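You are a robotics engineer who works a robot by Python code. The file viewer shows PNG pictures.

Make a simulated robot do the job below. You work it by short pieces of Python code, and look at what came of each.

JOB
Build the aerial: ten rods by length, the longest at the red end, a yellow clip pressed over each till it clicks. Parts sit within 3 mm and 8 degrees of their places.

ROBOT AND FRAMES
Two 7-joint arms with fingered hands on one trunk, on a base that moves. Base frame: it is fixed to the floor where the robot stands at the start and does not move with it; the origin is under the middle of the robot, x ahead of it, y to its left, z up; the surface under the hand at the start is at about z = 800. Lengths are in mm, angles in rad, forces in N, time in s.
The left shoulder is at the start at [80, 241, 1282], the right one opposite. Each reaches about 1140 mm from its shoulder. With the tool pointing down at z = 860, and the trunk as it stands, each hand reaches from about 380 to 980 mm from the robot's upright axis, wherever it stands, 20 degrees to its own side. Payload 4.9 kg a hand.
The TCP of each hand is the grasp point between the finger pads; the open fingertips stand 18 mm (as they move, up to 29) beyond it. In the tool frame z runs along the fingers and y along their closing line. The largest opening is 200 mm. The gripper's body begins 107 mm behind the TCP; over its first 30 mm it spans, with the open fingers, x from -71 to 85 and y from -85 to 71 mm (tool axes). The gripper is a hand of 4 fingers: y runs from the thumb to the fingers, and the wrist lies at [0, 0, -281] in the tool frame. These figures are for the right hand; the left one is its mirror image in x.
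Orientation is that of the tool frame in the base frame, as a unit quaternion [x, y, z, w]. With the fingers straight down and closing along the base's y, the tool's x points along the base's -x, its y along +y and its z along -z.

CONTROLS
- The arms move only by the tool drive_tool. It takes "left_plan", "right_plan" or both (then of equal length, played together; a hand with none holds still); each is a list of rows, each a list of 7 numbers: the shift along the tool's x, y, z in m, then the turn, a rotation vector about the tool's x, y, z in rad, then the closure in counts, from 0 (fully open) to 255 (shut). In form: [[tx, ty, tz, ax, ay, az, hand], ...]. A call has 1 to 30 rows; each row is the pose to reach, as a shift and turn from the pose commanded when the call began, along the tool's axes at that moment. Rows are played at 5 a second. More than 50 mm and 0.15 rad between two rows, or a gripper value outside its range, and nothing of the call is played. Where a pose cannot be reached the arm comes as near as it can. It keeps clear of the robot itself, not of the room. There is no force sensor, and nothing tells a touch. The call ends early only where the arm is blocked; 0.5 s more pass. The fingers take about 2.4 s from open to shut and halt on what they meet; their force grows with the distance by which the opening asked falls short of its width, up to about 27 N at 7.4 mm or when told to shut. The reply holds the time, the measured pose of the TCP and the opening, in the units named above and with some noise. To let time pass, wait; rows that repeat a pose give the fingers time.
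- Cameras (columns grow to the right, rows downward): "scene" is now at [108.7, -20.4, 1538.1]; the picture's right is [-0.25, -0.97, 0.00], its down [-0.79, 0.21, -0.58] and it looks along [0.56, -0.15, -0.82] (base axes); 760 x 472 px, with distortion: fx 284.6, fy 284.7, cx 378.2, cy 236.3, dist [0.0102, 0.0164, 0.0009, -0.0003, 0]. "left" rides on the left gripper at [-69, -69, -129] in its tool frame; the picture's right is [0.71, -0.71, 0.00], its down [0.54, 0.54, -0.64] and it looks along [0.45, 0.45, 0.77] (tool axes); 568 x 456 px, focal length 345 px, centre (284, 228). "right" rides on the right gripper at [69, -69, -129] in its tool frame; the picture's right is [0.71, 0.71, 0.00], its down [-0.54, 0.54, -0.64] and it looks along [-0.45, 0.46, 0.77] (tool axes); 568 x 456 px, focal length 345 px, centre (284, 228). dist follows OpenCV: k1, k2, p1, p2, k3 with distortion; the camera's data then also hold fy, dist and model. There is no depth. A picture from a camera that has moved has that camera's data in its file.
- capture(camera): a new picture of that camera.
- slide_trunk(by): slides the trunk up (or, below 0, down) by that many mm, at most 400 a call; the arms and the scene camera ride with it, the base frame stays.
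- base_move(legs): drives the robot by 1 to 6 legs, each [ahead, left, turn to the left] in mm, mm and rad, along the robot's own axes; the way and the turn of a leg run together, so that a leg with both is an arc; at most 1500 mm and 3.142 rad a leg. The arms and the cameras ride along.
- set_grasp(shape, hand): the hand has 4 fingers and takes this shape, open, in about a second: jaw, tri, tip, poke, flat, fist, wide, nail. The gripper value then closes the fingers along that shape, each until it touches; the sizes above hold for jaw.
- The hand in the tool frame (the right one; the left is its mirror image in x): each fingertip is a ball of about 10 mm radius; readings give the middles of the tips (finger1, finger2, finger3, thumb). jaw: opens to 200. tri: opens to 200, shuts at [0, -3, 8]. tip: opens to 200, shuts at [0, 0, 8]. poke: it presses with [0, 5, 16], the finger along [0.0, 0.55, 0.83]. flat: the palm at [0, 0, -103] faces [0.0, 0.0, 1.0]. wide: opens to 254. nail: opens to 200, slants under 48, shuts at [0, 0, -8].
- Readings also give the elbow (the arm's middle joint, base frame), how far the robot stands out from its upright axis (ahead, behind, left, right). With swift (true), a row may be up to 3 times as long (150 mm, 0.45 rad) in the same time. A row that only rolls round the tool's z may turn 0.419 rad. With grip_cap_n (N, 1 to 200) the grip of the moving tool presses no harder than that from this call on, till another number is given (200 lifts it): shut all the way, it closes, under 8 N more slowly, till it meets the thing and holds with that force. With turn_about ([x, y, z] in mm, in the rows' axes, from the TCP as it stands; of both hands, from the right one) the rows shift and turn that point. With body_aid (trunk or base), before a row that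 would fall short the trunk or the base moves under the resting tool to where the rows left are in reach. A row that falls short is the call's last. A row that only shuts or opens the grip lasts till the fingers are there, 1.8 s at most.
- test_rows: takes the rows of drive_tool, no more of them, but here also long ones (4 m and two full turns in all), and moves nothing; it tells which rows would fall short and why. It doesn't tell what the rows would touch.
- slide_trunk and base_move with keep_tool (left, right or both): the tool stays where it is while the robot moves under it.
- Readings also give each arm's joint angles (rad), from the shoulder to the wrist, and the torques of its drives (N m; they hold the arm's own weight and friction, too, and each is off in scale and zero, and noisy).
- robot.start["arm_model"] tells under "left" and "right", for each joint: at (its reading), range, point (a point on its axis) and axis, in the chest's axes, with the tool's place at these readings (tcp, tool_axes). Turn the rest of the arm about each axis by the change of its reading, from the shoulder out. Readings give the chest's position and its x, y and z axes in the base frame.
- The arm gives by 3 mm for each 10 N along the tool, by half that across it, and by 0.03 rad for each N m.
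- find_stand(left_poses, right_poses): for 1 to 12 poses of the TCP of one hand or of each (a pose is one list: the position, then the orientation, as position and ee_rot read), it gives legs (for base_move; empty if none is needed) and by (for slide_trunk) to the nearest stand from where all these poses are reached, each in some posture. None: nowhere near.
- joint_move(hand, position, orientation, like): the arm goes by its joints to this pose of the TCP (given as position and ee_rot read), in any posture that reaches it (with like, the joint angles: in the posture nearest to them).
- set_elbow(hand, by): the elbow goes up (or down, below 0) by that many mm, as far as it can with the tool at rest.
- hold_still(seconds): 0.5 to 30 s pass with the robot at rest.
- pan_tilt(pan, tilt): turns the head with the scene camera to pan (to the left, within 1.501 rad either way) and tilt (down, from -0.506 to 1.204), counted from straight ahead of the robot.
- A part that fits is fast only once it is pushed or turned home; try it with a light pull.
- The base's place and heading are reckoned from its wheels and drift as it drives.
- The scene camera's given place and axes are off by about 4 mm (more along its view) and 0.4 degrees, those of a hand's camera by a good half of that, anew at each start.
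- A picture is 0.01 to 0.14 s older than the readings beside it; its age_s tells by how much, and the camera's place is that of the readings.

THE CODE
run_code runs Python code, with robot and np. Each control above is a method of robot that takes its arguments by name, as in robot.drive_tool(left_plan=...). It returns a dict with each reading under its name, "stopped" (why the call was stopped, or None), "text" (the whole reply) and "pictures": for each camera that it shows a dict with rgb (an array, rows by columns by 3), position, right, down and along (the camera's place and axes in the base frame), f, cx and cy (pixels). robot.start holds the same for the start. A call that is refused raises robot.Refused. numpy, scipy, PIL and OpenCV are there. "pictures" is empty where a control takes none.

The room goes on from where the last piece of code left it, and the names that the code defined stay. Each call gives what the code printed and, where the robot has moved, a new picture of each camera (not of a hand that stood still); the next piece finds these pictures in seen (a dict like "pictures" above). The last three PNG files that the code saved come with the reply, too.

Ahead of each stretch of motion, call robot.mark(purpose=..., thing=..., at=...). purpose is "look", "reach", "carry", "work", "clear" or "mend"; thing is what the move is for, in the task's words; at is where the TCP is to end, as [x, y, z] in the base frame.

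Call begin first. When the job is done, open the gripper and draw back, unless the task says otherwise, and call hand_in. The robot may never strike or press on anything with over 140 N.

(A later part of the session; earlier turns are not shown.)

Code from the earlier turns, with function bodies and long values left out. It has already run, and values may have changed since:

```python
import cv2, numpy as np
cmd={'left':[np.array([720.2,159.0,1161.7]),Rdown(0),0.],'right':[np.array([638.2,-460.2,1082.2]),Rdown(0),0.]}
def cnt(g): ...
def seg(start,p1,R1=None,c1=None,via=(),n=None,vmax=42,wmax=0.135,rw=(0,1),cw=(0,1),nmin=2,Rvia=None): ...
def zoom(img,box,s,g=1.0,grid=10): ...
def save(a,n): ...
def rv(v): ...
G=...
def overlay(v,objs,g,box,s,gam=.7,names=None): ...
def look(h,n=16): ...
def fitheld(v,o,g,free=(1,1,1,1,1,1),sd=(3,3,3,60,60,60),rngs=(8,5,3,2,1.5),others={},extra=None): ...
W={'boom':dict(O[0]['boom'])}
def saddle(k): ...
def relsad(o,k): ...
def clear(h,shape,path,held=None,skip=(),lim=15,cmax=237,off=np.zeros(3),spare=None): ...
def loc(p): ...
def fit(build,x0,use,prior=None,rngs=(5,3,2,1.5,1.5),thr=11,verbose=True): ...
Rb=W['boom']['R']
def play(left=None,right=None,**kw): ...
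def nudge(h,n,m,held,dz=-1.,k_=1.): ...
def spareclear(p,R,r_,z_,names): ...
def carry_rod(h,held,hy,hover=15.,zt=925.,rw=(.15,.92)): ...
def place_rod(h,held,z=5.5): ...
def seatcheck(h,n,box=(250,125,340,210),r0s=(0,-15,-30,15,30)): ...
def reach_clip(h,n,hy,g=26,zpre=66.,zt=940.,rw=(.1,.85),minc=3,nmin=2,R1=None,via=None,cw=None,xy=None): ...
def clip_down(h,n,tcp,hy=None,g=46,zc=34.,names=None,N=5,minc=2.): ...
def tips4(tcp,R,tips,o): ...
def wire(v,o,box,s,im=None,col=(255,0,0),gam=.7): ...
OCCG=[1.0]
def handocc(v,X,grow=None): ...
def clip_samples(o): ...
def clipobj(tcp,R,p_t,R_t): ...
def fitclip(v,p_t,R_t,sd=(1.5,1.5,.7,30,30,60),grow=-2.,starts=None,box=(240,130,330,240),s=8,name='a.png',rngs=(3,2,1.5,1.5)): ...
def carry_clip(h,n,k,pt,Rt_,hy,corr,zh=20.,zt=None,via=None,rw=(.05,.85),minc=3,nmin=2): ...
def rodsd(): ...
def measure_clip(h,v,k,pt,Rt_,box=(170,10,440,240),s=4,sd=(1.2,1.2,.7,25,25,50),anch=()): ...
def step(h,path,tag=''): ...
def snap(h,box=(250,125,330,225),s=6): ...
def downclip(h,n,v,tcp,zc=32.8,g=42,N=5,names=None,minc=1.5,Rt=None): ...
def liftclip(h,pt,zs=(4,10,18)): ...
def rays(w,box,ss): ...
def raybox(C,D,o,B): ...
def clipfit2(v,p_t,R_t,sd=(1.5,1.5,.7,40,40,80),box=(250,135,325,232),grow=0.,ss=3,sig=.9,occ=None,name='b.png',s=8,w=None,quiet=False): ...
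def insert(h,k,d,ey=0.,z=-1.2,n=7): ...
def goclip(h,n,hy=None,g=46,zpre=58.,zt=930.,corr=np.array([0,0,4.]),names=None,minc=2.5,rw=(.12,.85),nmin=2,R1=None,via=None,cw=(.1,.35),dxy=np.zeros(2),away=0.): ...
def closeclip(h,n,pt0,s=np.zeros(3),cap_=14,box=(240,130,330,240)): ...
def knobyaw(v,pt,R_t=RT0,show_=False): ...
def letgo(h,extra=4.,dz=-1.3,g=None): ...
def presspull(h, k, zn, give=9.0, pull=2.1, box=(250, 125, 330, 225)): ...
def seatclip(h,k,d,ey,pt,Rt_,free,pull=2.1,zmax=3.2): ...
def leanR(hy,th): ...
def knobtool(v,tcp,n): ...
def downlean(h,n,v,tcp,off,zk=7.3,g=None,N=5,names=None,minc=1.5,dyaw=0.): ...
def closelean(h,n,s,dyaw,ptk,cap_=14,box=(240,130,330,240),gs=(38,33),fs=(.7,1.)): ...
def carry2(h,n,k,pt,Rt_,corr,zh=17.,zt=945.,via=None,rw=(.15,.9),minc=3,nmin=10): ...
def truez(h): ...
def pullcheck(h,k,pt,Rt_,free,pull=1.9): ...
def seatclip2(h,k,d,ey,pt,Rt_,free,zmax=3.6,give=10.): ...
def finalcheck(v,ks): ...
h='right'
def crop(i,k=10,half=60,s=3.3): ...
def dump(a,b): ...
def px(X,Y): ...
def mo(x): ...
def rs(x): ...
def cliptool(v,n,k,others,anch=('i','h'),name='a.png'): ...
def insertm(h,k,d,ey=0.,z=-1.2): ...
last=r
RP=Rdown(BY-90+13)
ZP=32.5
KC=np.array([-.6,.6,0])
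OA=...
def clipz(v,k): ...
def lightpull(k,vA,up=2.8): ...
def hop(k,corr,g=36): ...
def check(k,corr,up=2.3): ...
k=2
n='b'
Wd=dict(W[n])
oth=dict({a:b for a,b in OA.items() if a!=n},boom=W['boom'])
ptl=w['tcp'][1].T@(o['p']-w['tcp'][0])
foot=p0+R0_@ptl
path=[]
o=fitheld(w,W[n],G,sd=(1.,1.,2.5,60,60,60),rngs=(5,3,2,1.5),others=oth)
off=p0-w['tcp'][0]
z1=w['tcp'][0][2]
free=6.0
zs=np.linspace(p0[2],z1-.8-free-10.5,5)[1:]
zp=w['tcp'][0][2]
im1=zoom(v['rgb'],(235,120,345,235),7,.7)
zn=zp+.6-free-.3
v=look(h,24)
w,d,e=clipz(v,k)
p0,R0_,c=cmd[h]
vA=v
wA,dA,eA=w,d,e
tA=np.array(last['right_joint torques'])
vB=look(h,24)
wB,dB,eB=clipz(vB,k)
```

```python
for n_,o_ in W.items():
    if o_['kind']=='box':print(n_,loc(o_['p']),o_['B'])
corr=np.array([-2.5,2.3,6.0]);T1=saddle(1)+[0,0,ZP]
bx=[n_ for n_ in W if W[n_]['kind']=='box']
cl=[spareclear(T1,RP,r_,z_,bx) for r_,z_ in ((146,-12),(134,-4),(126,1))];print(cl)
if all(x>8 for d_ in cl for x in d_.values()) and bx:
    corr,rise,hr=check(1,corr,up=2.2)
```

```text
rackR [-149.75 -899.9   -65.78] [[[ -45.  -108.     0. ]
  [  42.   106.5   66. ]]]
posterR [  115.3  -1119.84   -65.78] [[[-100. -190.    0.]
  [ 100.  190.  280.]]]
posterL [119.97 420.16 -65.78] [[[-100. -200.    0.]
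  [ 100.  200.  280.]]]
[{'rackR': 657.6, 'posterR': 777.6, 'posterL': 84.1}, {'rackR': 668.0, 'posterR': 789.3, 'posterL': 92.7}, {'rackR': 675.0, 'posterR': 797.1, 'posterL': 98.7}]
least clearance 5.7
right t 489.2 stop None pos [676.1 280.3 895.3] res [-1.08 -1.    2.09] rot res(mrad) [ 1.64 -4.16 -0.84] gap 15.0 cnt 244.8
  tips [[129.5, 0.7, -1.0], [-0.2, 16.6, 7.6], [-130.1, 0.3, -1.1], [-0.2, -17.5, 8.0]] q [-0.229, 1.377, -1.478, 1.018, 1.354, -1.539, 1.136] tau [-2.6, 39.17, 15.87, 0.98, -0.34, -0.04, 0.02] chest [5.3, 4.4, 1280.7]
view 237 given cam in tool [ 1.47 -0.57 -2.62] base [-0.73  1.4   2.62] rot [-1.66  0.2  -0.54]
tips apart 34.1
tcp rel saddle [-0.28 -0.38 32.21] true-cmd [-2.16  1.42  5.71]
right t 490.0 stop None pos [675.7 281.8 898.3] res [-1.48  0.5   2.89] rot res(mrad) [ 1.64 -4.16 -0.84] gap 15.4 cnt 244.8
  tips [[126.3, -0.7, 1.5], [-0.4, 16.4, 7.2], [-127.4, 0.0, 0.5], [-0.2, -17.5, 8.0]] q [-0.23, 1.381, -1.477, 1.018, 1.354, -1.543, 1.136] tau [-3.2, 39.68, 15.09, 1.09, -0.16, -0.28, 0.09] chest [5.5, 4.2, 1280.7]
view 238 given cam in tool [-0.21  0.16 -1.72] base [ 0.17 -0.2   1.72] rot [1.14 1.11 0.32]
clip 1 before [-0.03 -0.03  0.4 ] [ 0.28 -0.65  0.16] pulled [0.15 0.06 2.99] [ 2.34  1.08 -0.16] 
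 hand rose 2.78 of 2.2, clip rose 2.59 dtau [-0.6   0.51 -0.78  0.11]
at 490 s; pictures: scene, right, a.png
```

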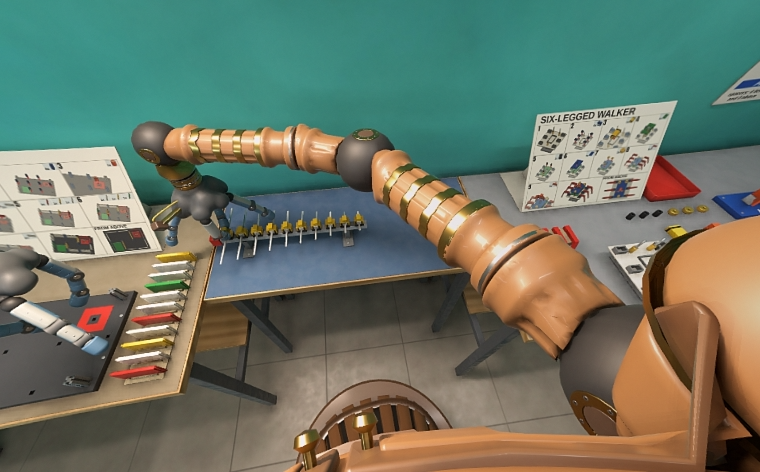

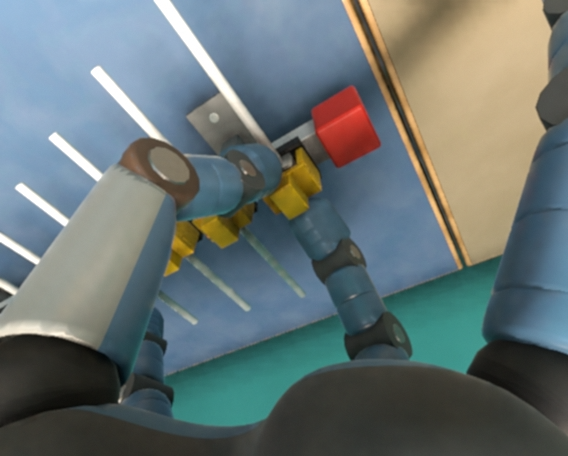

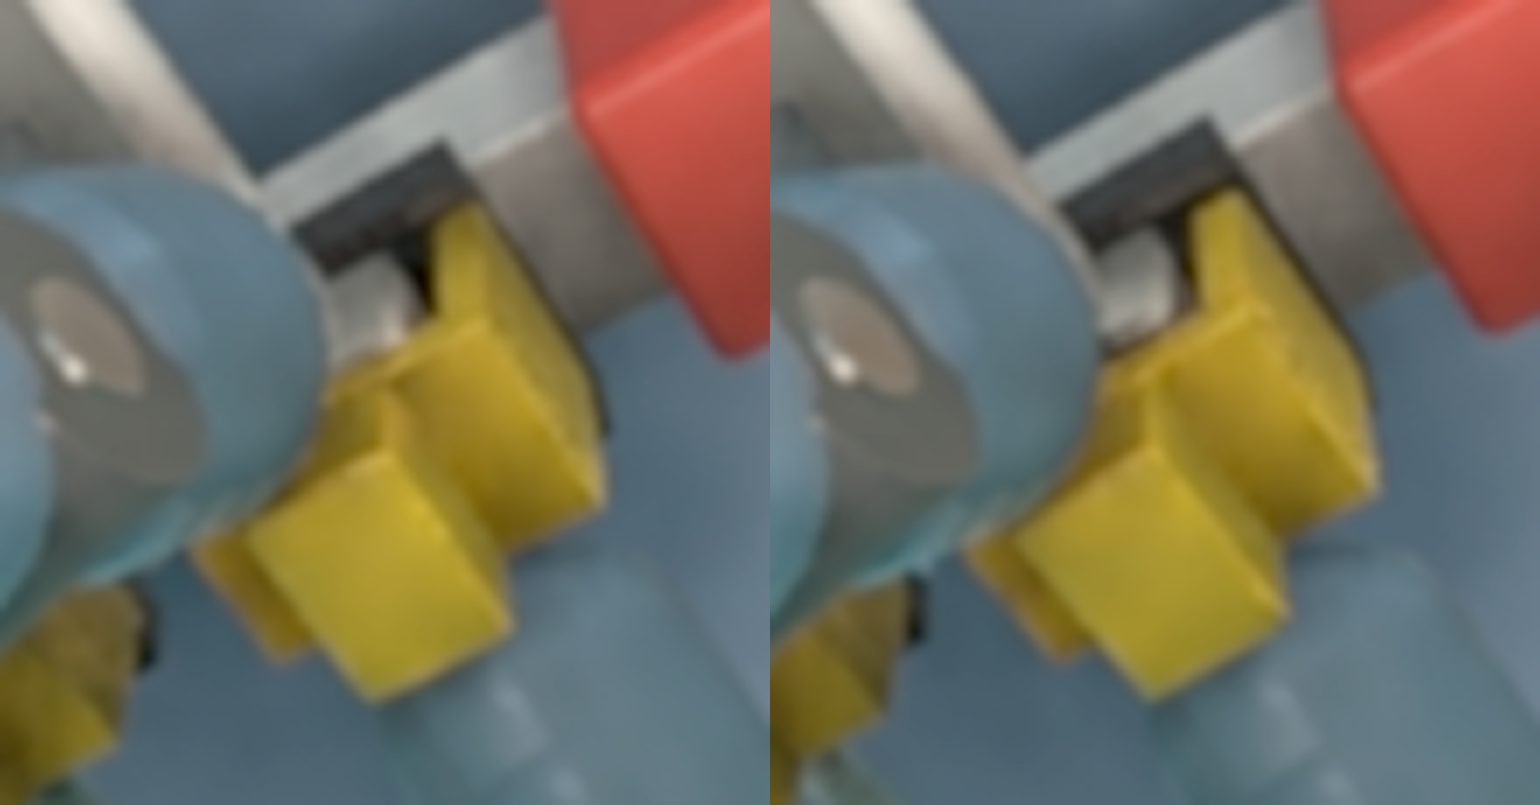

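```python
k=1;n='a';p0,R0_,c=cmd[h]
robot.mark(purpose='mend',thing='yellow clip',at=list(map(float,saddle(k)+[0,0,ZP+9])))
play(right=[[p0+[0,0,z],R0_,c] for z in (2.5,5,6.3)])
v=look(h,24)
Wd=dict(W[n]);W[n]=dict(Wd,p=saddle(k)+[0,0,9.]);OA[n]=W[n]
w,d,e=clipz(v,k)
oth=dict({a:b for a,b in OA.items() if a!=n},boom=W['boom'])
o=fitheld(w,W[n],G,sd=(1.5,1.5,1.5,60,60,80),rngs=(5,3,2,1.5),others=oth);print(relsad(o,k),fit.sd)
print('tcp rel saddle',Rb.T@(w['tcp'][0]-saddle(k)),'true-cmd',w['tcp'][0]-cmd[h][0])
OCCG[0]=-1;save(overlay(w,dict(oth,o=o),G,(225,105,365,245),7),'a.png');OCCG[0]=1.
```

```text
right t 490.8 stop None pos [678.4 280.8 905.2] res [ 1.22 -0.5   3.49] rot res(mrad) [ 1.64 -4.16 -0.84] gap 15.4 cnt 244.8
  tips [[126.3, -0.7, 1.5], [-0.4, 16.4, 7.2], [-127.4, 0.0, 0.5], [-0.2, -17.5, 8.0]] q [-0.229, 1.386, -1.471, 1.019, 1.356, -1.55, 1.136] tau [-2.98, 38.77, 15.33, 1.5, 0.08, -0.27, -0.01] chest [5.5, 4.4, 1280.7]
view 239 given cam in tool [ 0.78 -1.66  0.88] base [-1.73  0.6  -0.88] rot [ 0.92 -0.41 -2.58]
  fit: [(0, 'o', 49, 0.2)]
(array([0.33, 0.77, 9.08]), array([2.97, 1.97, 0.66])) [ 0.75  0.33  1.1   9.51 18.94 12.5 ]
tcp rel saddle [ 1.3  -0.23 40.43] true-cmd [-0.57  1.38  5.43]
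at 491 s; pictures: scene, right, a.png
```

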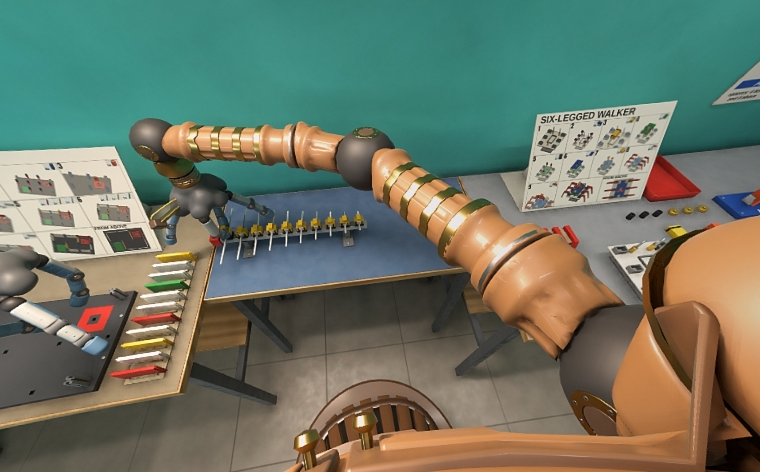

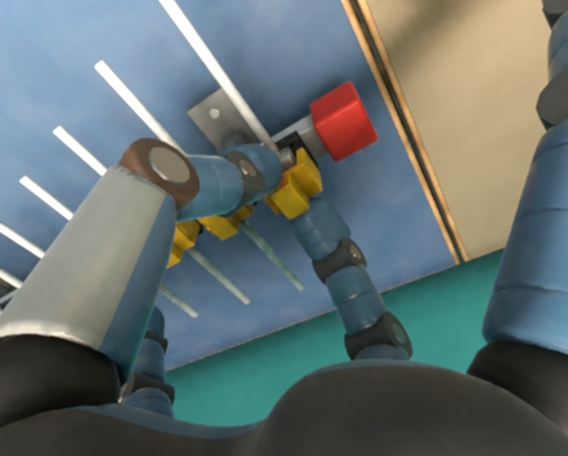

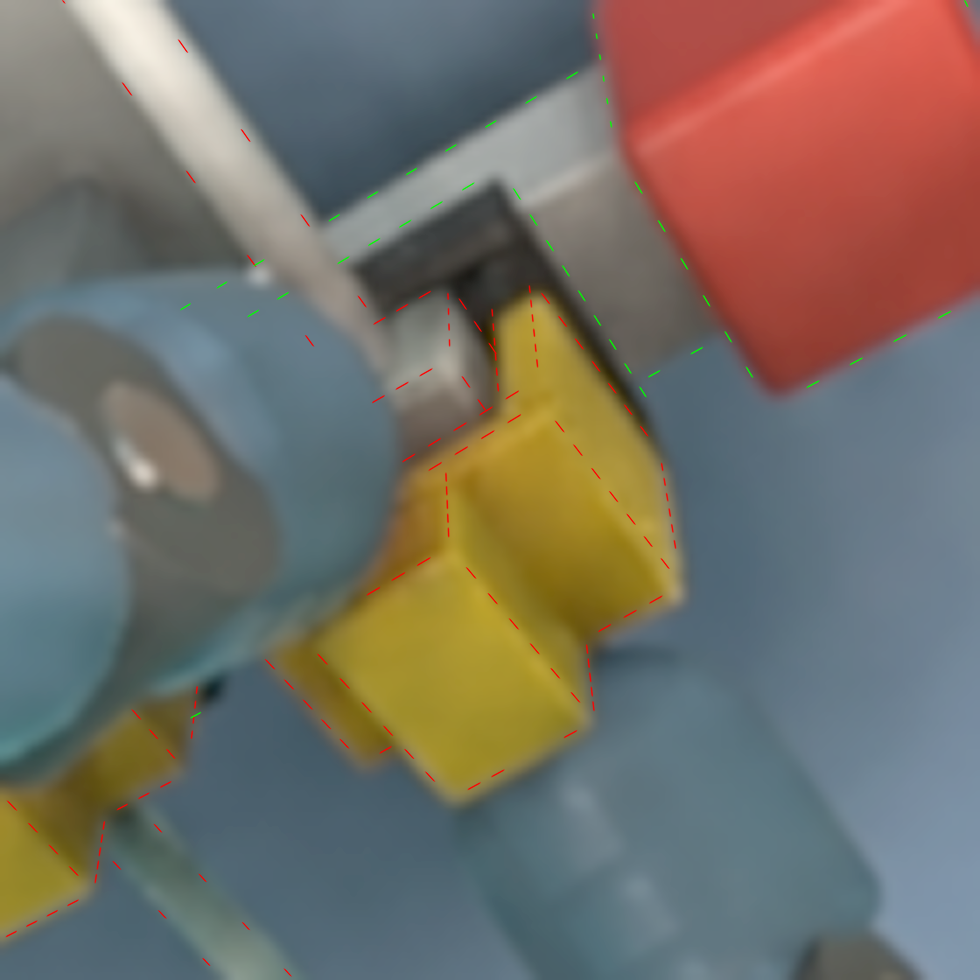

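```python
p0,R0_,c=cmd[h];ptl=w['tcp'][1].T@(o['p']-w['tcp'][0]);foot=p0+R0_@ptl;print(ptl)
path=[]
for f,z in ((.6,.8),(1,2.6),(1,5),(1,7.0),(1,8.4),(1,9.2)):
    R1=Rb@rv(np.radians([0,-1.0*f,-1.6*f]))@Rb.T@R0_
    path.append([foot+Rb@[-.3*f,-.7*f,-z]-R1@ptl,R1,c])
robot.mark(purpose='mend',thing='yellow clip',at=list(map(float,saddle(k)+[0,0,ZP])))
play(right=path);v=look(h,24)
W[n]=Wd;OA[n]=Wd
w,d,e=clipz(v,k)
o=fitheld(w,W[n],G,sd=(1.,1.,2.5,60,60,60),rngs=(5,3,2,1.5),others=oth);print(relsad(o,k),fit.sd,'tight',d,e)
print('tcp rel saddle',Rb.T@(w['tcp'][0]-saddle(k)),'true-cmd',w['tcp'][0]-cmd[h][0])
OCCG[0]=-1;save(overlay(w,dict(oth,o=o),G,(225,105,365,245),7),'a.png');OCCG[0]=1.
p0,R0_,c=cmd[h];off=p0-w['tcp'][0]
for sp in ((130,0),(122,4),(115,7)):clear(h,'tip',[[p0+[0,0,-3],R0_,c]],off=off,spare=sp,skip=(n,),lim=12)
```

```text
[ 1.16 -0.87 31.35]
right t 492.4 stop None pos [676.6 281.  894.8] res [0.37 0.31 2.28] rot res(mrad) [4.37 1.8  0.21] gap 16.3 cnt 244.8
  tips [[126.3, -0.7, 1.5], [0.2, 17.2, 7.7], [-127.4, 0.0, 0.5], [-0.7, -17.4, 7.9]] q [-0.225, 1.374, -1.475, 1.033, 1.337, -1.539, 1.173] tau [-3.39, 37.94, 15.15, 0.89, -0.18, -0.2, 0.14] chest [5.3, 4.3, 1280.7]
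view 240 given cam in tool [-0.02 -1.84 -1.57] base [-1.86 -0.17  1.54] rot [-1.08  0.42 -0.78]
  fit: [(0, 'o', 52, 0.15)]
(array([ 0.14, -0.16,  1.26]), array([ 2.41,  0.9 , -0.11])) [ 0.72  0.34  1.1   9.11 21.32 13.4 ] tight [-0.   -0.07  1.44] [ 2.23  0.49 -0.11]
tcp rel saddle [-0.33 -0.76 32.3 ] true-cmd [-1.3   1.66  6.48]
right rows 1 clearance {'boom': (6.7, 0, (0, -17, 8)), 'C': (0.9, 0, (0, -17, 8)), 'd': (6.6, 0, (-130, 0, 0)), 'J': (10.7, 0, (-130, 0, 0))}
right rows 1 clearance {'boom': (6.7, 0, (0, -17, 8)), 'C': (0.9, 0, (0, -17, 8)), 'J': (7.1, 0, (-122, 0, 4)), 'd': (4.6, 0, (-120, 0, 0))}
right rows 1 clearance {'boom': (6.7, 0, (0, -17, 8)), 'C': (0.9, 0, (0, -17, 8)), 'J': (7.5, 0, (-115, 0, 7)), 'c': (11.1, 0, (-115, 0, 7)), 'd': (4.2, 0, (-115, 0, 7))}
at 492 s; pictures: scene, right, a.png
```

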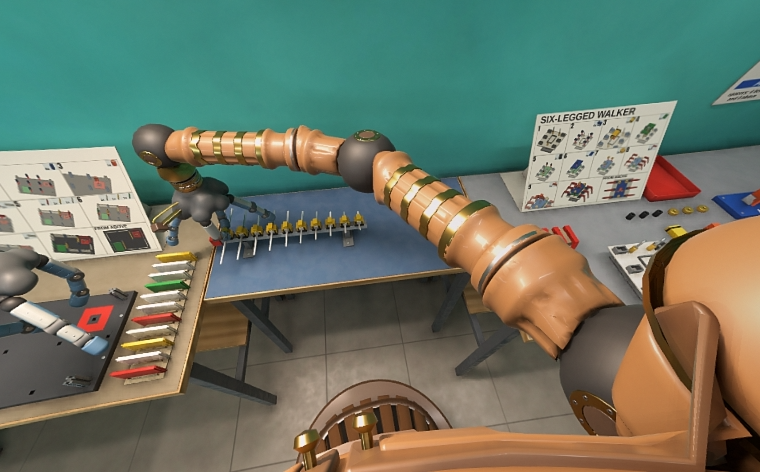

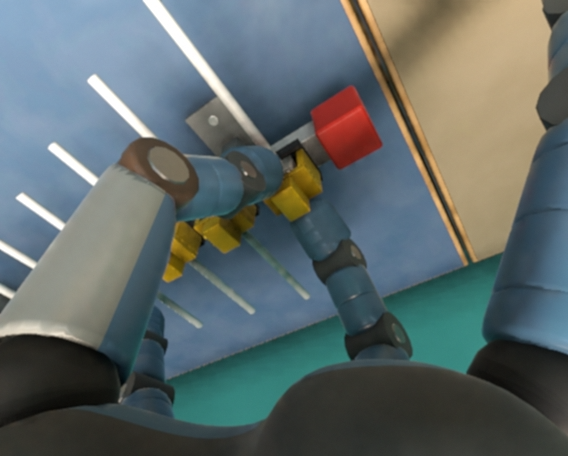

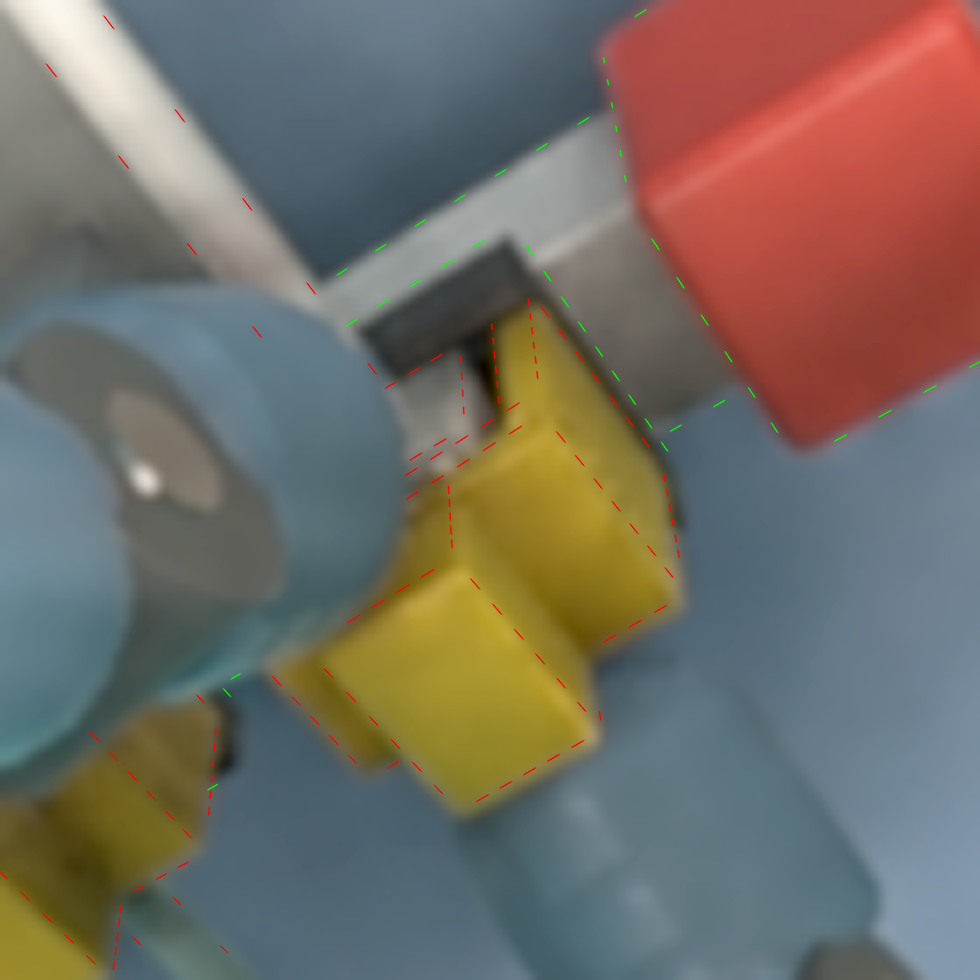

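```python
p0,R0_,c=cmd[h];z1=w['tcp'][0][2];free=5.6;zs0=saddle(k)[2]
zs=np.linspace(p0[2],z1-1.2-free-10.5,5)[1:]
robot.mark(purpose='work',thing='yellow clip',at=list(map(float,saddle(k)+[0,0,ZP])))
play(right=[[p0,R0_,cnt(5)]]+[[np.r_[(p0+Rb@[.1*(i+1),0,0])[:2],z],R0_,cnt(5)] for i,z in enumerate(zs)],grip_cap_n=24)
v=look(h,24);w,d,e=clipz(v,k);print('clip',d,e)
zp=w['tcp'][0][2];print('tcp rel saddle',Rb.T@(w['tcp'][0]-saddle(k)),'true-cmd',w['tcp'][0]-cmd[h][0]);im1=zoom(v['rgb'],(235,120,345,235),7,.7)
p1,_,c=cmd[h];zn=zp+.5-free-.5
play(right=[[np.r_[(p0+Rb@[x,0,0])[:2],z],R0_,c] for x,z in ((.3,zn-4.2),(.1,zn-1.2),(0,zn))])
v=look(h,24);w,d,e=clipz(v,k);print('clip',d,e)
print('tcp rel saddle',Rb.T@(w['tcp'][0]-saddle(k)),'true-cmd',w['tcp'][0]-cmd[h][0])
save(np.hstack([im1,zoom(v['rgb'],(235,120,345,235),7,.7)]),'a.png')
```

```text
right t 493.8 stop None pos [677.1 281.4 894.1] res [ 0.47  0.76 12.39] rot res(mrad) [7.2  1.91 0.23] gap 17.2 cnt 248.6
  tips [[115.8, 0.4, 6.4], [-0.6, 15.3, 5.8], [-117.1, -0.1, 6.0], [0.1, -15.8, 6.3]] q [-0.23, 1.368, -1.471, 1.021, 1.332, -1.536, 1.166] tau [-2.97, 28.22, 9.13, -0.8, -0.78, 0.73, 0.04] chest [3.3, 3.8, 1282.0]
view 241 given cam in tool [ 0.78 -2.3  -0.68] base [-2.37  0.6   0.65] rot [-1.66 -1.23 -1.17]
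clip [-0.  -0.1  0.4] [ 2.3  -0.65  0.33]
tcp rel saddle [-0.75 -0.34 30.08] true-cmd [-2.07  2.18 15.09]
right t 494.8 stop None pos [675.8 281.9 894.3] res [-0.43  1.21  3.11] rot res(mrad) [2.9  3.16 0.19] gap 16.7 cnt 248.6
  tips [[115.8, 0.4, 6.4], [-1.8, 15.4, 7.0], [-117.1, -0.1, 6.0], [0.1, -15.8, 6.3]] q [-0.227, 1.368, -1.47, 1.031, 1.33, -1.543, 1.171] tau [-1.08, 38.89, 14.72, 1.51, -0.92, -0.19, 0.01] chest [5.2, 3.9, 1281.0]
view 242 given cam in tool [-0.27 -1.14 -0.84] base [-1.13 -0.36  0.83] rot [-0.59 -0.98 -2.24]
clip [-0.01 -0.04  0.61] [ 2.64 -1.23 -0.04]
tcp rel saddle [-0.66 -0.56 30.78] true-cmd [-1.61  1.91  6.3 ]
at 495 s; pictures: scene, a.png
```

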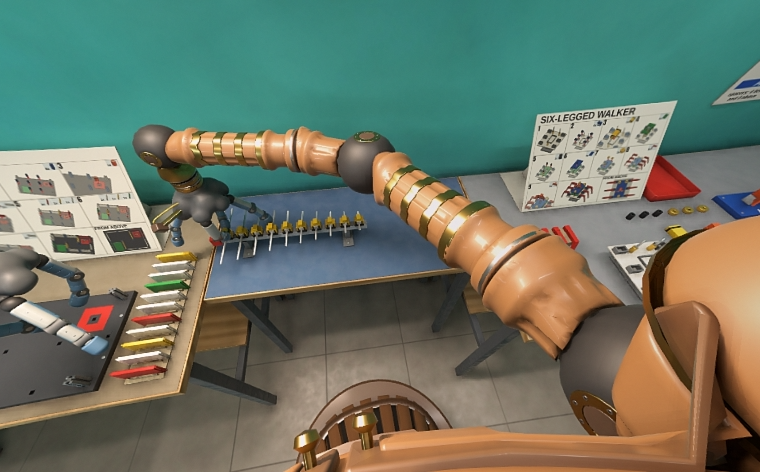

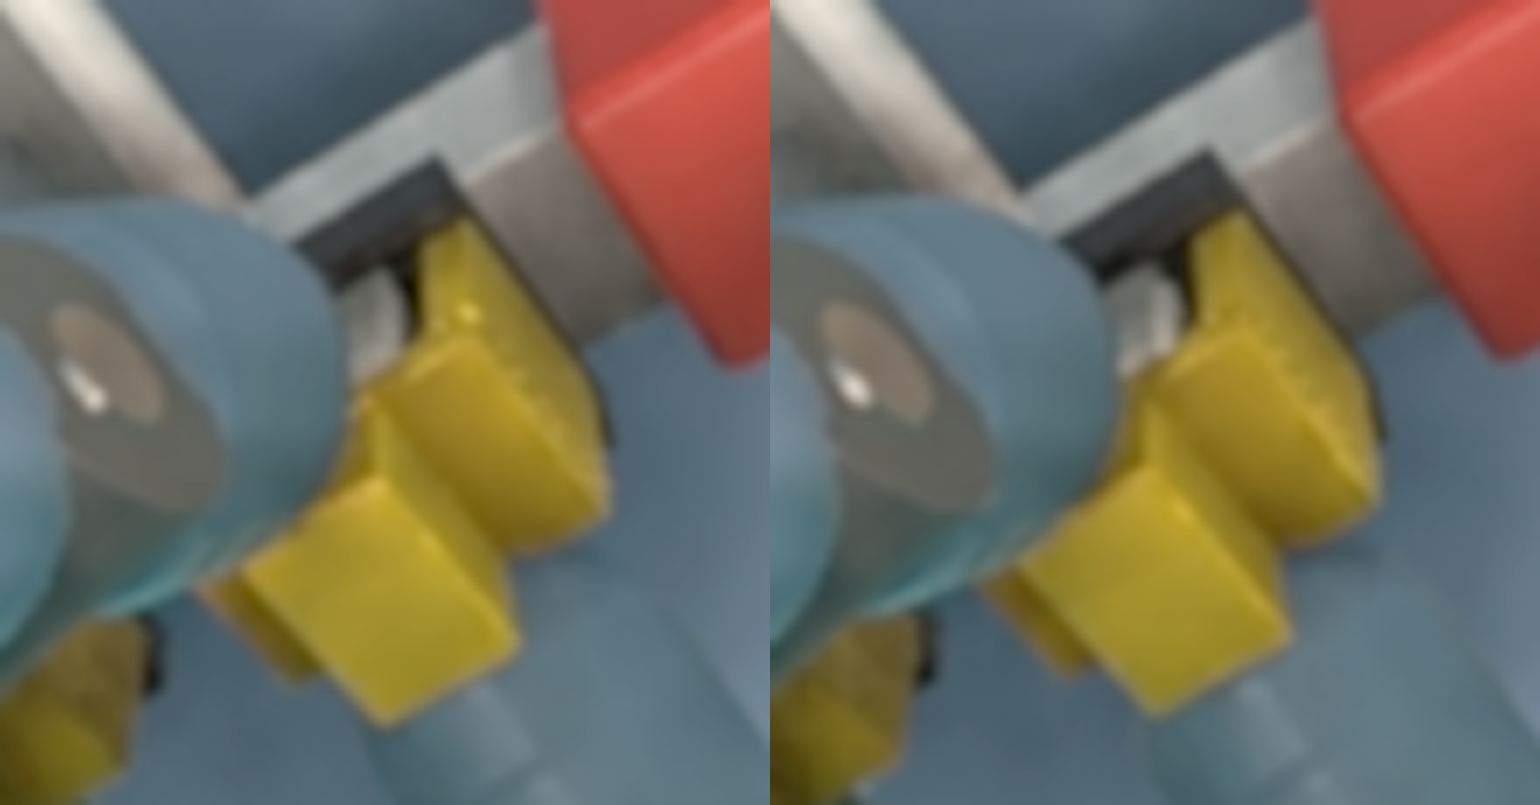

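```python
p0,R0_,c=cmd[h];vA=v;wA,dA,eA=w,d,e;tA=np.array(last['right_joint torques'])
robot.mark(purpose='work',thing='yellow clip',at=list(map(float,saddle(k)+[0,0,ZP])))
play(right=[[p0+[0,0,z],R0_,c] for z in (.3,1.2,2.1,2.8,3.3)],grip_cap_n=4)
vB=look(h,24);wB,dB,eB=clipz(vB,k)
print('before',dA,eA,'pulled',dB,eB,'\n hand rose %.2f of 3.3, clip rose %.2f'%(wB['tcp'][0][2]-wA['tcp'][0][2],dB[2]-dA[2]),'dtau',(np.array(last['right_joint torques'])-tA)[:4],'true-cmd',wB['tcp'][0]-cmd[h][0])
save(np.hstack([zoom(x['rgb'],(235,120,345,235),7,.7) for x in (vA,vB)]),'a.png')
```

```text
right t 496.2 stop None pos [676.4 281.3 897.1] res [0.17 0.61 2.61] rot res(mrad) [2.9  3.16 0.19] gap 15.3 cnt 248.6
  tips [[121.2, -0.3, 4.4], [-0.5, 16.8, 8.9], [-120.7, 0.2, 4.0], [1.0, -17.9, 8.1]] q [-0.225, 1.37, -1.466, 1.035, 1.33, -1.546, 1.173] tau [-2.7, 40.29, 17.08, 0.94, -0.54, 0.08, 0.13] chest [5.4, 5.7, 1280.4]
view 243 given cam in tool [-0.54 -1.58  0.05] base [-1.53 -0.66 -0.07] rot [ 0.92 -2.28  0.43]
before [-0.01 -0.04  0.61] [ 2.64 -1.23 -0.04] pulled [0.05 0.02 0.73] [ 2.49 -1.16 -0.04] 
 hand rose 2.27 of 3.3, clip rose 0.12 dtau [-1.62  1.4   2.36 -0.57] true-cmd [-0.83  1.84  5.26]
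at 496 s; pictures: scene, a.png
```

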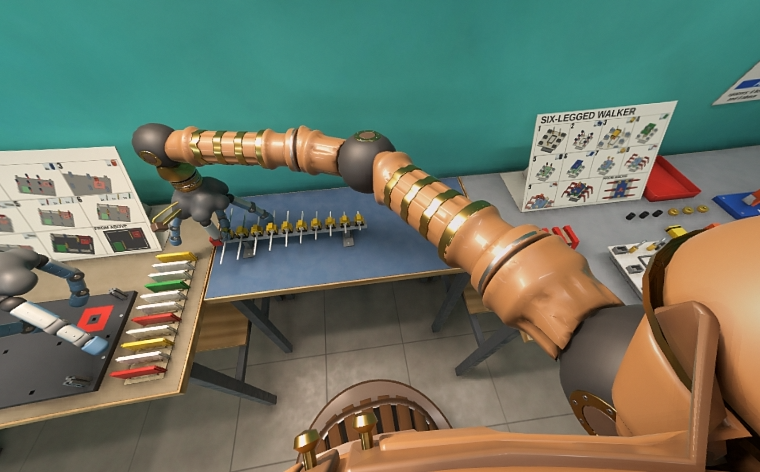

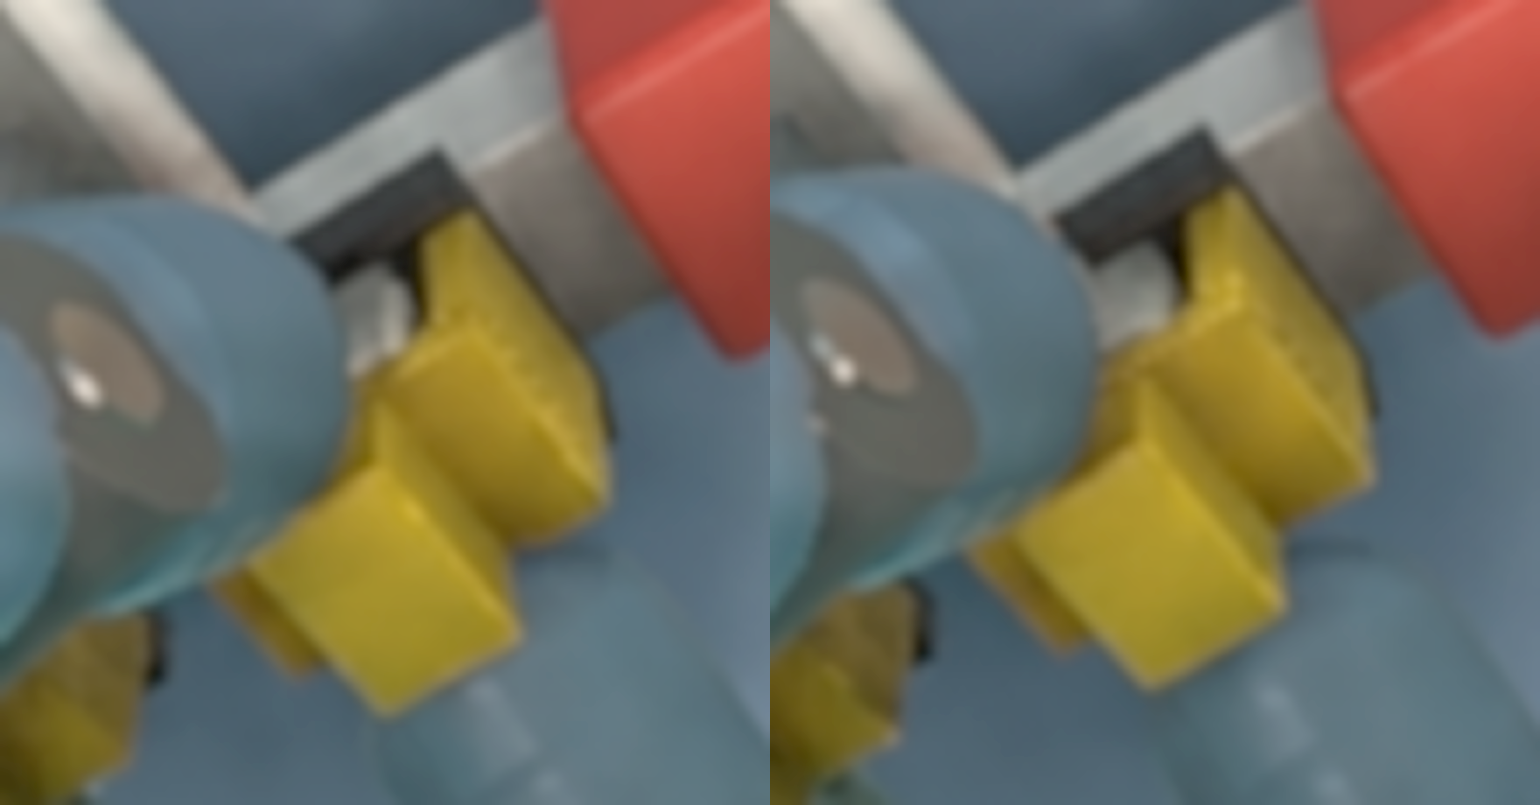

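```python
p0,R0_,c=cmd[h];vA=vB;wA,dA,eA=wB,dB,eB;tA=np.array(last['right_joint torques'])
play(right=[[p0+[0,0,z],R0_,c] for z in (.55,1.1)])
vB=look(h,24);wB,dB,eB=clipz(vB,k)
print('before',dA,eA,'pulled',dB,eB,'\n hand rose %.2f of 1.1, clip rose %.2f'%(wB['tcp'][0][2]-wA['tcp'][0][2],dB[2]-dA[2]),'dtau',(np.array(last['right_joint torques'])-tA)[:4],'true-cmd',wB['tcp'][0]-cmd[h][0])
save(np.hstack([zoom(x['rgb'],(235,120,345,235),7,.7) for x in (vA,vB)]),'a.png')
```

```text
right t 497.0 stop None pos [676.5 281.9 896.9] res [0.27 1.21 1.31] rot res(mrad) [2.9  3.16 0.19] gap 15.8 cnt 248.6
  tips [[125.2, -0.3, 1.8], [-1.1, 15.8, 6.3], [-126.2, 0.0, 0.9], [1.0, -17.9, 8.1]] q [-0.225, 1.37, -1.466, 1.035, 1.328, -1.546, 1.173] tau [-2.2, 42.57, 17.37, 1.54, -0.28, -0.01, 0.01] chest [5.4, 5.6, 1280.5]
view 244 given cam in tool [-0.92 -1.8  -0.65] base [-1.73 -1.06  0.63] rot [ 0.73 -2.42  0.16]
before [0.05 0.02 0.73] [ 2.49 -1.16 -0.04] pulled [0.04 0.   0.58] [ 2.33 -0.89 -0.1 ] 
 hand rose 0.26 of 1.1, clip rose -0.15 dtau [0.5  2.28 0.29 0.6 ] true-cmd [-0.86  2.    4.42]
at 497 s; pictures: scene, a.png
```

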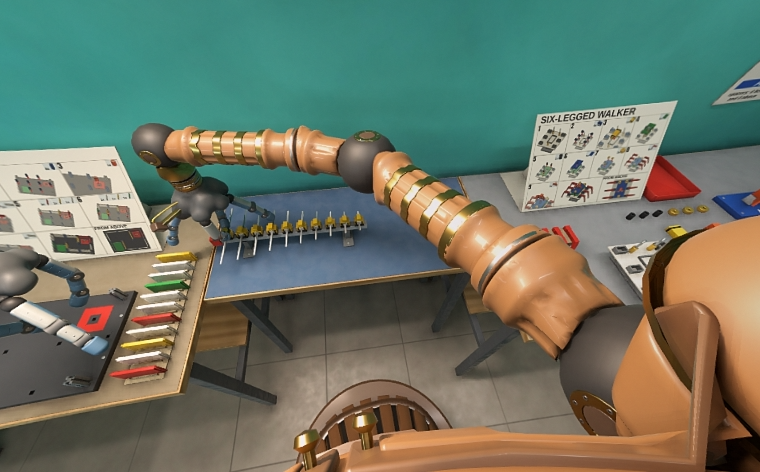

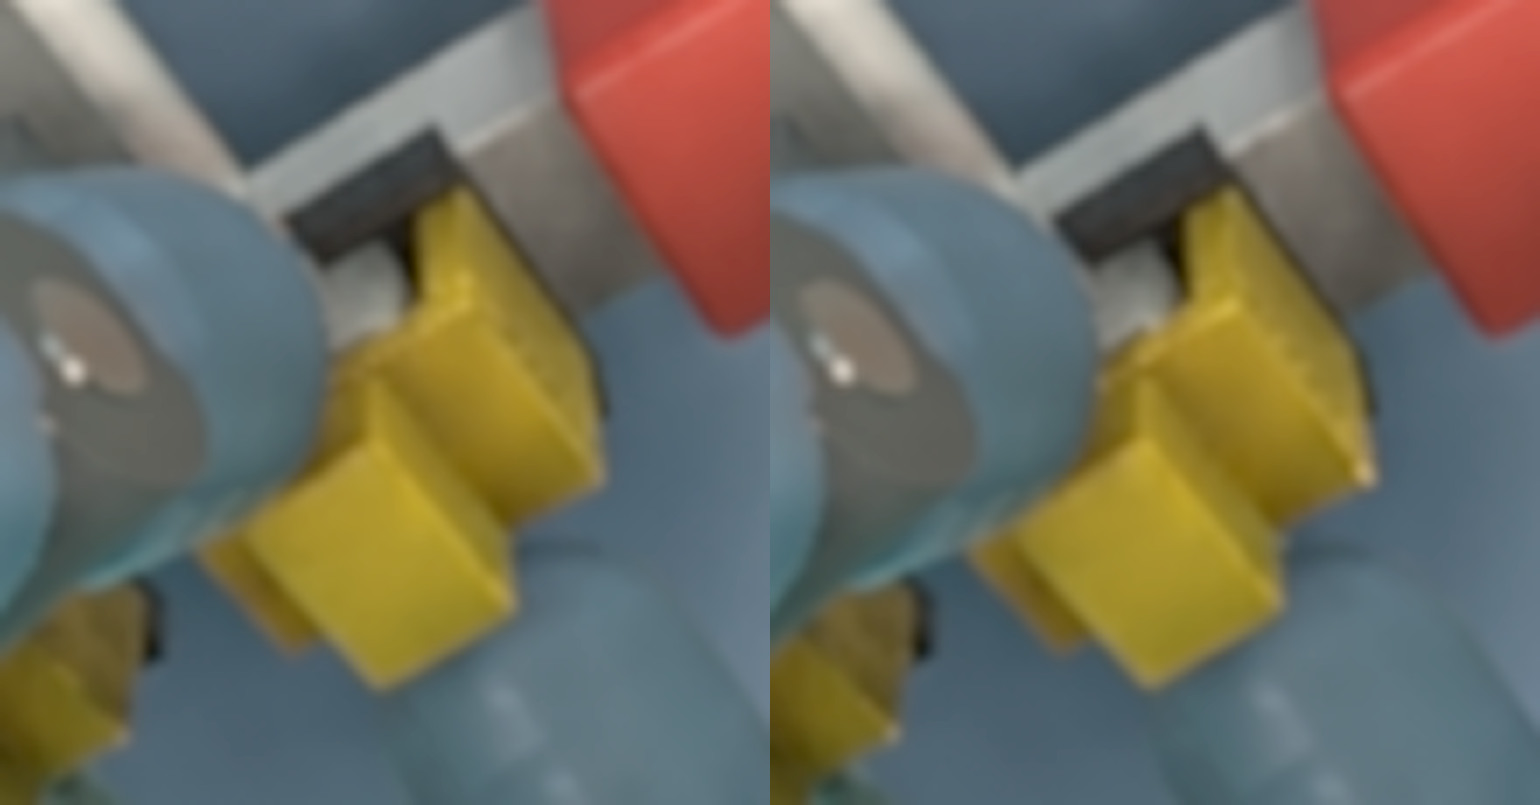

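```python
p0,R0_,c=cmd[h];corr=np.array([-1.3,2.2,5.1])
tgt=saddle(10)+[0,0,ZP]-RP@KC-corr
q0=p0+[0,0,-1.1]
pre=[[q0,R0_,c],[q0,R0_,cnt(38)]]
dv=(tgt-q0)*[1,1,0]
path=seg(pre[-1],tgt,RP,via=[q0+[0,0,30],q0+dv*.15+[0,0,38],tgt-dv*.15+[0,0,38],tgt+[0,0,30]],rw=(.1,.6),vmax=42)
sv=cmd[h];cmd[h]=pre[-1];m=min(clear(h,'tip',path,off=-corr,spare=sp,lim=12) for sp in ((146,-12),(130,0)));cmd[h]=sv
assert m>2.5
robot.mark(purpose='reach',thing='yellow clip',at=list(map(float,saddle(10)+[0,0,ZP])))
play(right=pre+path,grip_cap_n=4)
v=look(h,24);k=10;w,d,e=clipz(v,10);print('clip',d,e)
print('tcp rel saddle',Rb.T@(w['tcp'][0]-saddle(k)),'true-cmd',w['tcp'][0]-cmd[h][0])
```

```text
right rows 13 clearance {'C': (8.7, 0, (0, -28, 8)), 'a': (9.4, 0, (0, 28, 8)), 'j': (8.8, 12, (0, 28, 8)), 'F': (5.7, 12, (0, -28, 8))}
right rows 13 clearance {'C': (8.7, 0, (0, -28, 8)), 'a': (9.4, 0, (0, 28, 8)), 'd': (8.5, 0, (-130, 0, 0)), 'j': (8.8, 12, (0, 28, 8)), 'F': (5.7, 12, (0, -28, 8)), 'g': (11.6, 12, (130, 0, 0))}
right t 501.4 stop None pos [629.6 -94.5 895.3] res [-0.59 -0.35  1.19] rot res(mrad) [ 2.83  0.15 -0.84] gap 36.1 cnt 206.6
  tips [[145.9, -0.7, -13.7], [0.2, 28.2, 7.8], [-145.9, 0.1, -14.0], [0.1, -29.9, 8.4]] q [0.656, 1.307, -1.593, 1.881, 1.312, -1.623, 1.117] tau [-3.96, 27.42, 17.37, 2.33, -0.13, -0.41, 0.19] chest [4.8, 0.7, 1282.2]
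view 245 given cam in tool [-0.65  0.05 -0.92] base [ 0.12 -0.64  0.92] rot [ 1.79  0.93 -0.12]
clip [0.14 0.14 0.66] [ 1.91 -0.7   0.56]
tcp rel saddle [-0.97 -0.39 32.68] true-cmd [-1.65  1.4   5.28]
at 501 s; pictures: scene, right
```

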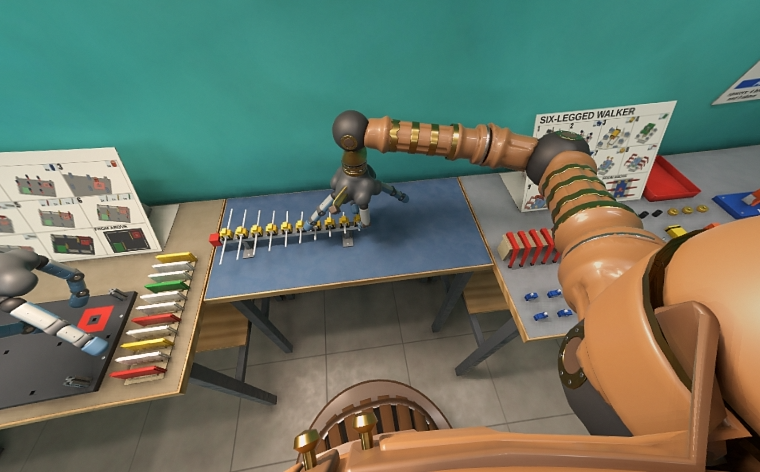

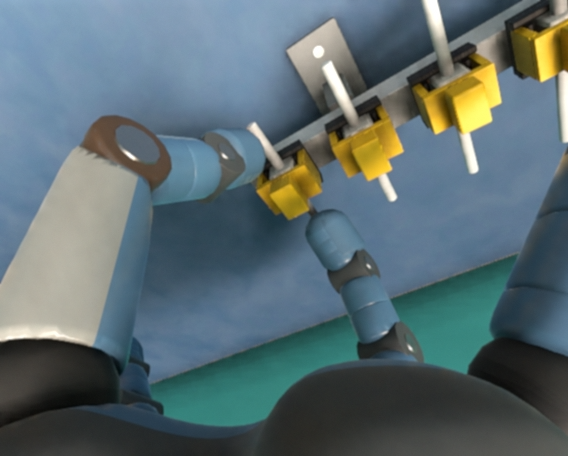

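```python
p0,R0_,c=cmd[h]
robot.mark(purpose='work',thing='yellow clip',at=list(map(float,saddle(10)+[0,0,ZP+1])))
play(right=[[p0,R0_,cnt(8)]],grip_cap_n=4)
vA=look(h,24);wA,dA,eA=clipz(vA,10);tA=np.array(last['right_joint torques']);T=np.array(last['right_fingertips']);print('tips apart',T[1,1]-T[3,1]);c=cmd[h][2]
play(right=[[p0+[0,0,z],R0_,c] for z in (.7,1.3,1.8)])
vB=look(h,24);wB,dB,eB=clipz(vB,10)
print('before',dA,eA,'pulled',dB,eB,'\n hand rose %.2f of 1.8, clip rose %.2f'%(wB['tcp'][0][2]-wA['tcp'][0][2],dB[2]-dA[2]),'dtau',(np.array(last['right_joint torques'])-tA)[:4],'true-cmd',wB['tcp'][0]-cmd[h][0])
save(np.hstack([zoom(x['rgb'],(235,120,345,235),7,.7) for x in (vA,vB)]),'a.png')
```

```text
right t 502.5 stop None pos [629.3 -94.5 895.3] res [-0.89 -0.35  1.19] rot res(mrad) [ 1.49 -1.34 -0.84] gap 14.7 cnt 244.8
  tips [[136.7, -0.2, -4.8], [-0.1, 17.6, 7.8], [-135.9, 0.5, -4.1], [-0.1, -17.5, 8.4]] q [0.656, 1.309, -1.593, 1.881, 1.312, -1.625, 1.117] tau [-3.01, 28.61, 17.4, 2.03, -0.21, -0.06, 0.05] chest [4.6, 0.5, 1282.2]
view 246 given cam in tool [-0.74  0.23 -1.11] base [ 0.31 -0.72  1.11] rot [ 2.25  2.26 -0.57]
tips apart 35.1
right t 503.3 stop None pos [630.2 -94.5 895.5] res [ 0.01 -0.35 -0.41] rot res(mrad) [ 1.34  1.49 -0.84] gap 14.2 cnt 244.8
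  tips [[132.0, 0.2, -3.1], [-0.1, 17.6, 7.8], [-132.3, -0.1, -1.9], [0.1, -17.5, 9.7]] q [0.656, 1.309, -1.593, 1.881, 1.314, -1.625, 1.117] tau [-2.89, 29.23, 18.8, 2.61, -0.45, -0.15, -0.01] chest [4.8, 0.6, 1282.1]
view 247 given cam in tool [ 1.01 -0.36 -1.9 ] base [-0.46  0.96  1.91] rot [-0.64 -2.18 -1.52]
before [-0.03  0.02 -0.04] [1.13 0.5  0.42] pulled [-0.04 -0.01 -0.14] [1.43 0.5  0.34] 
 hand rose 0.46 of 1.8, clip rose -0.10 dtau [0.12 0.62 1.4  0.58] true-cmd [-1.59  1.41  4.01]
at 503 s; pictures: scene, right, a.png
```

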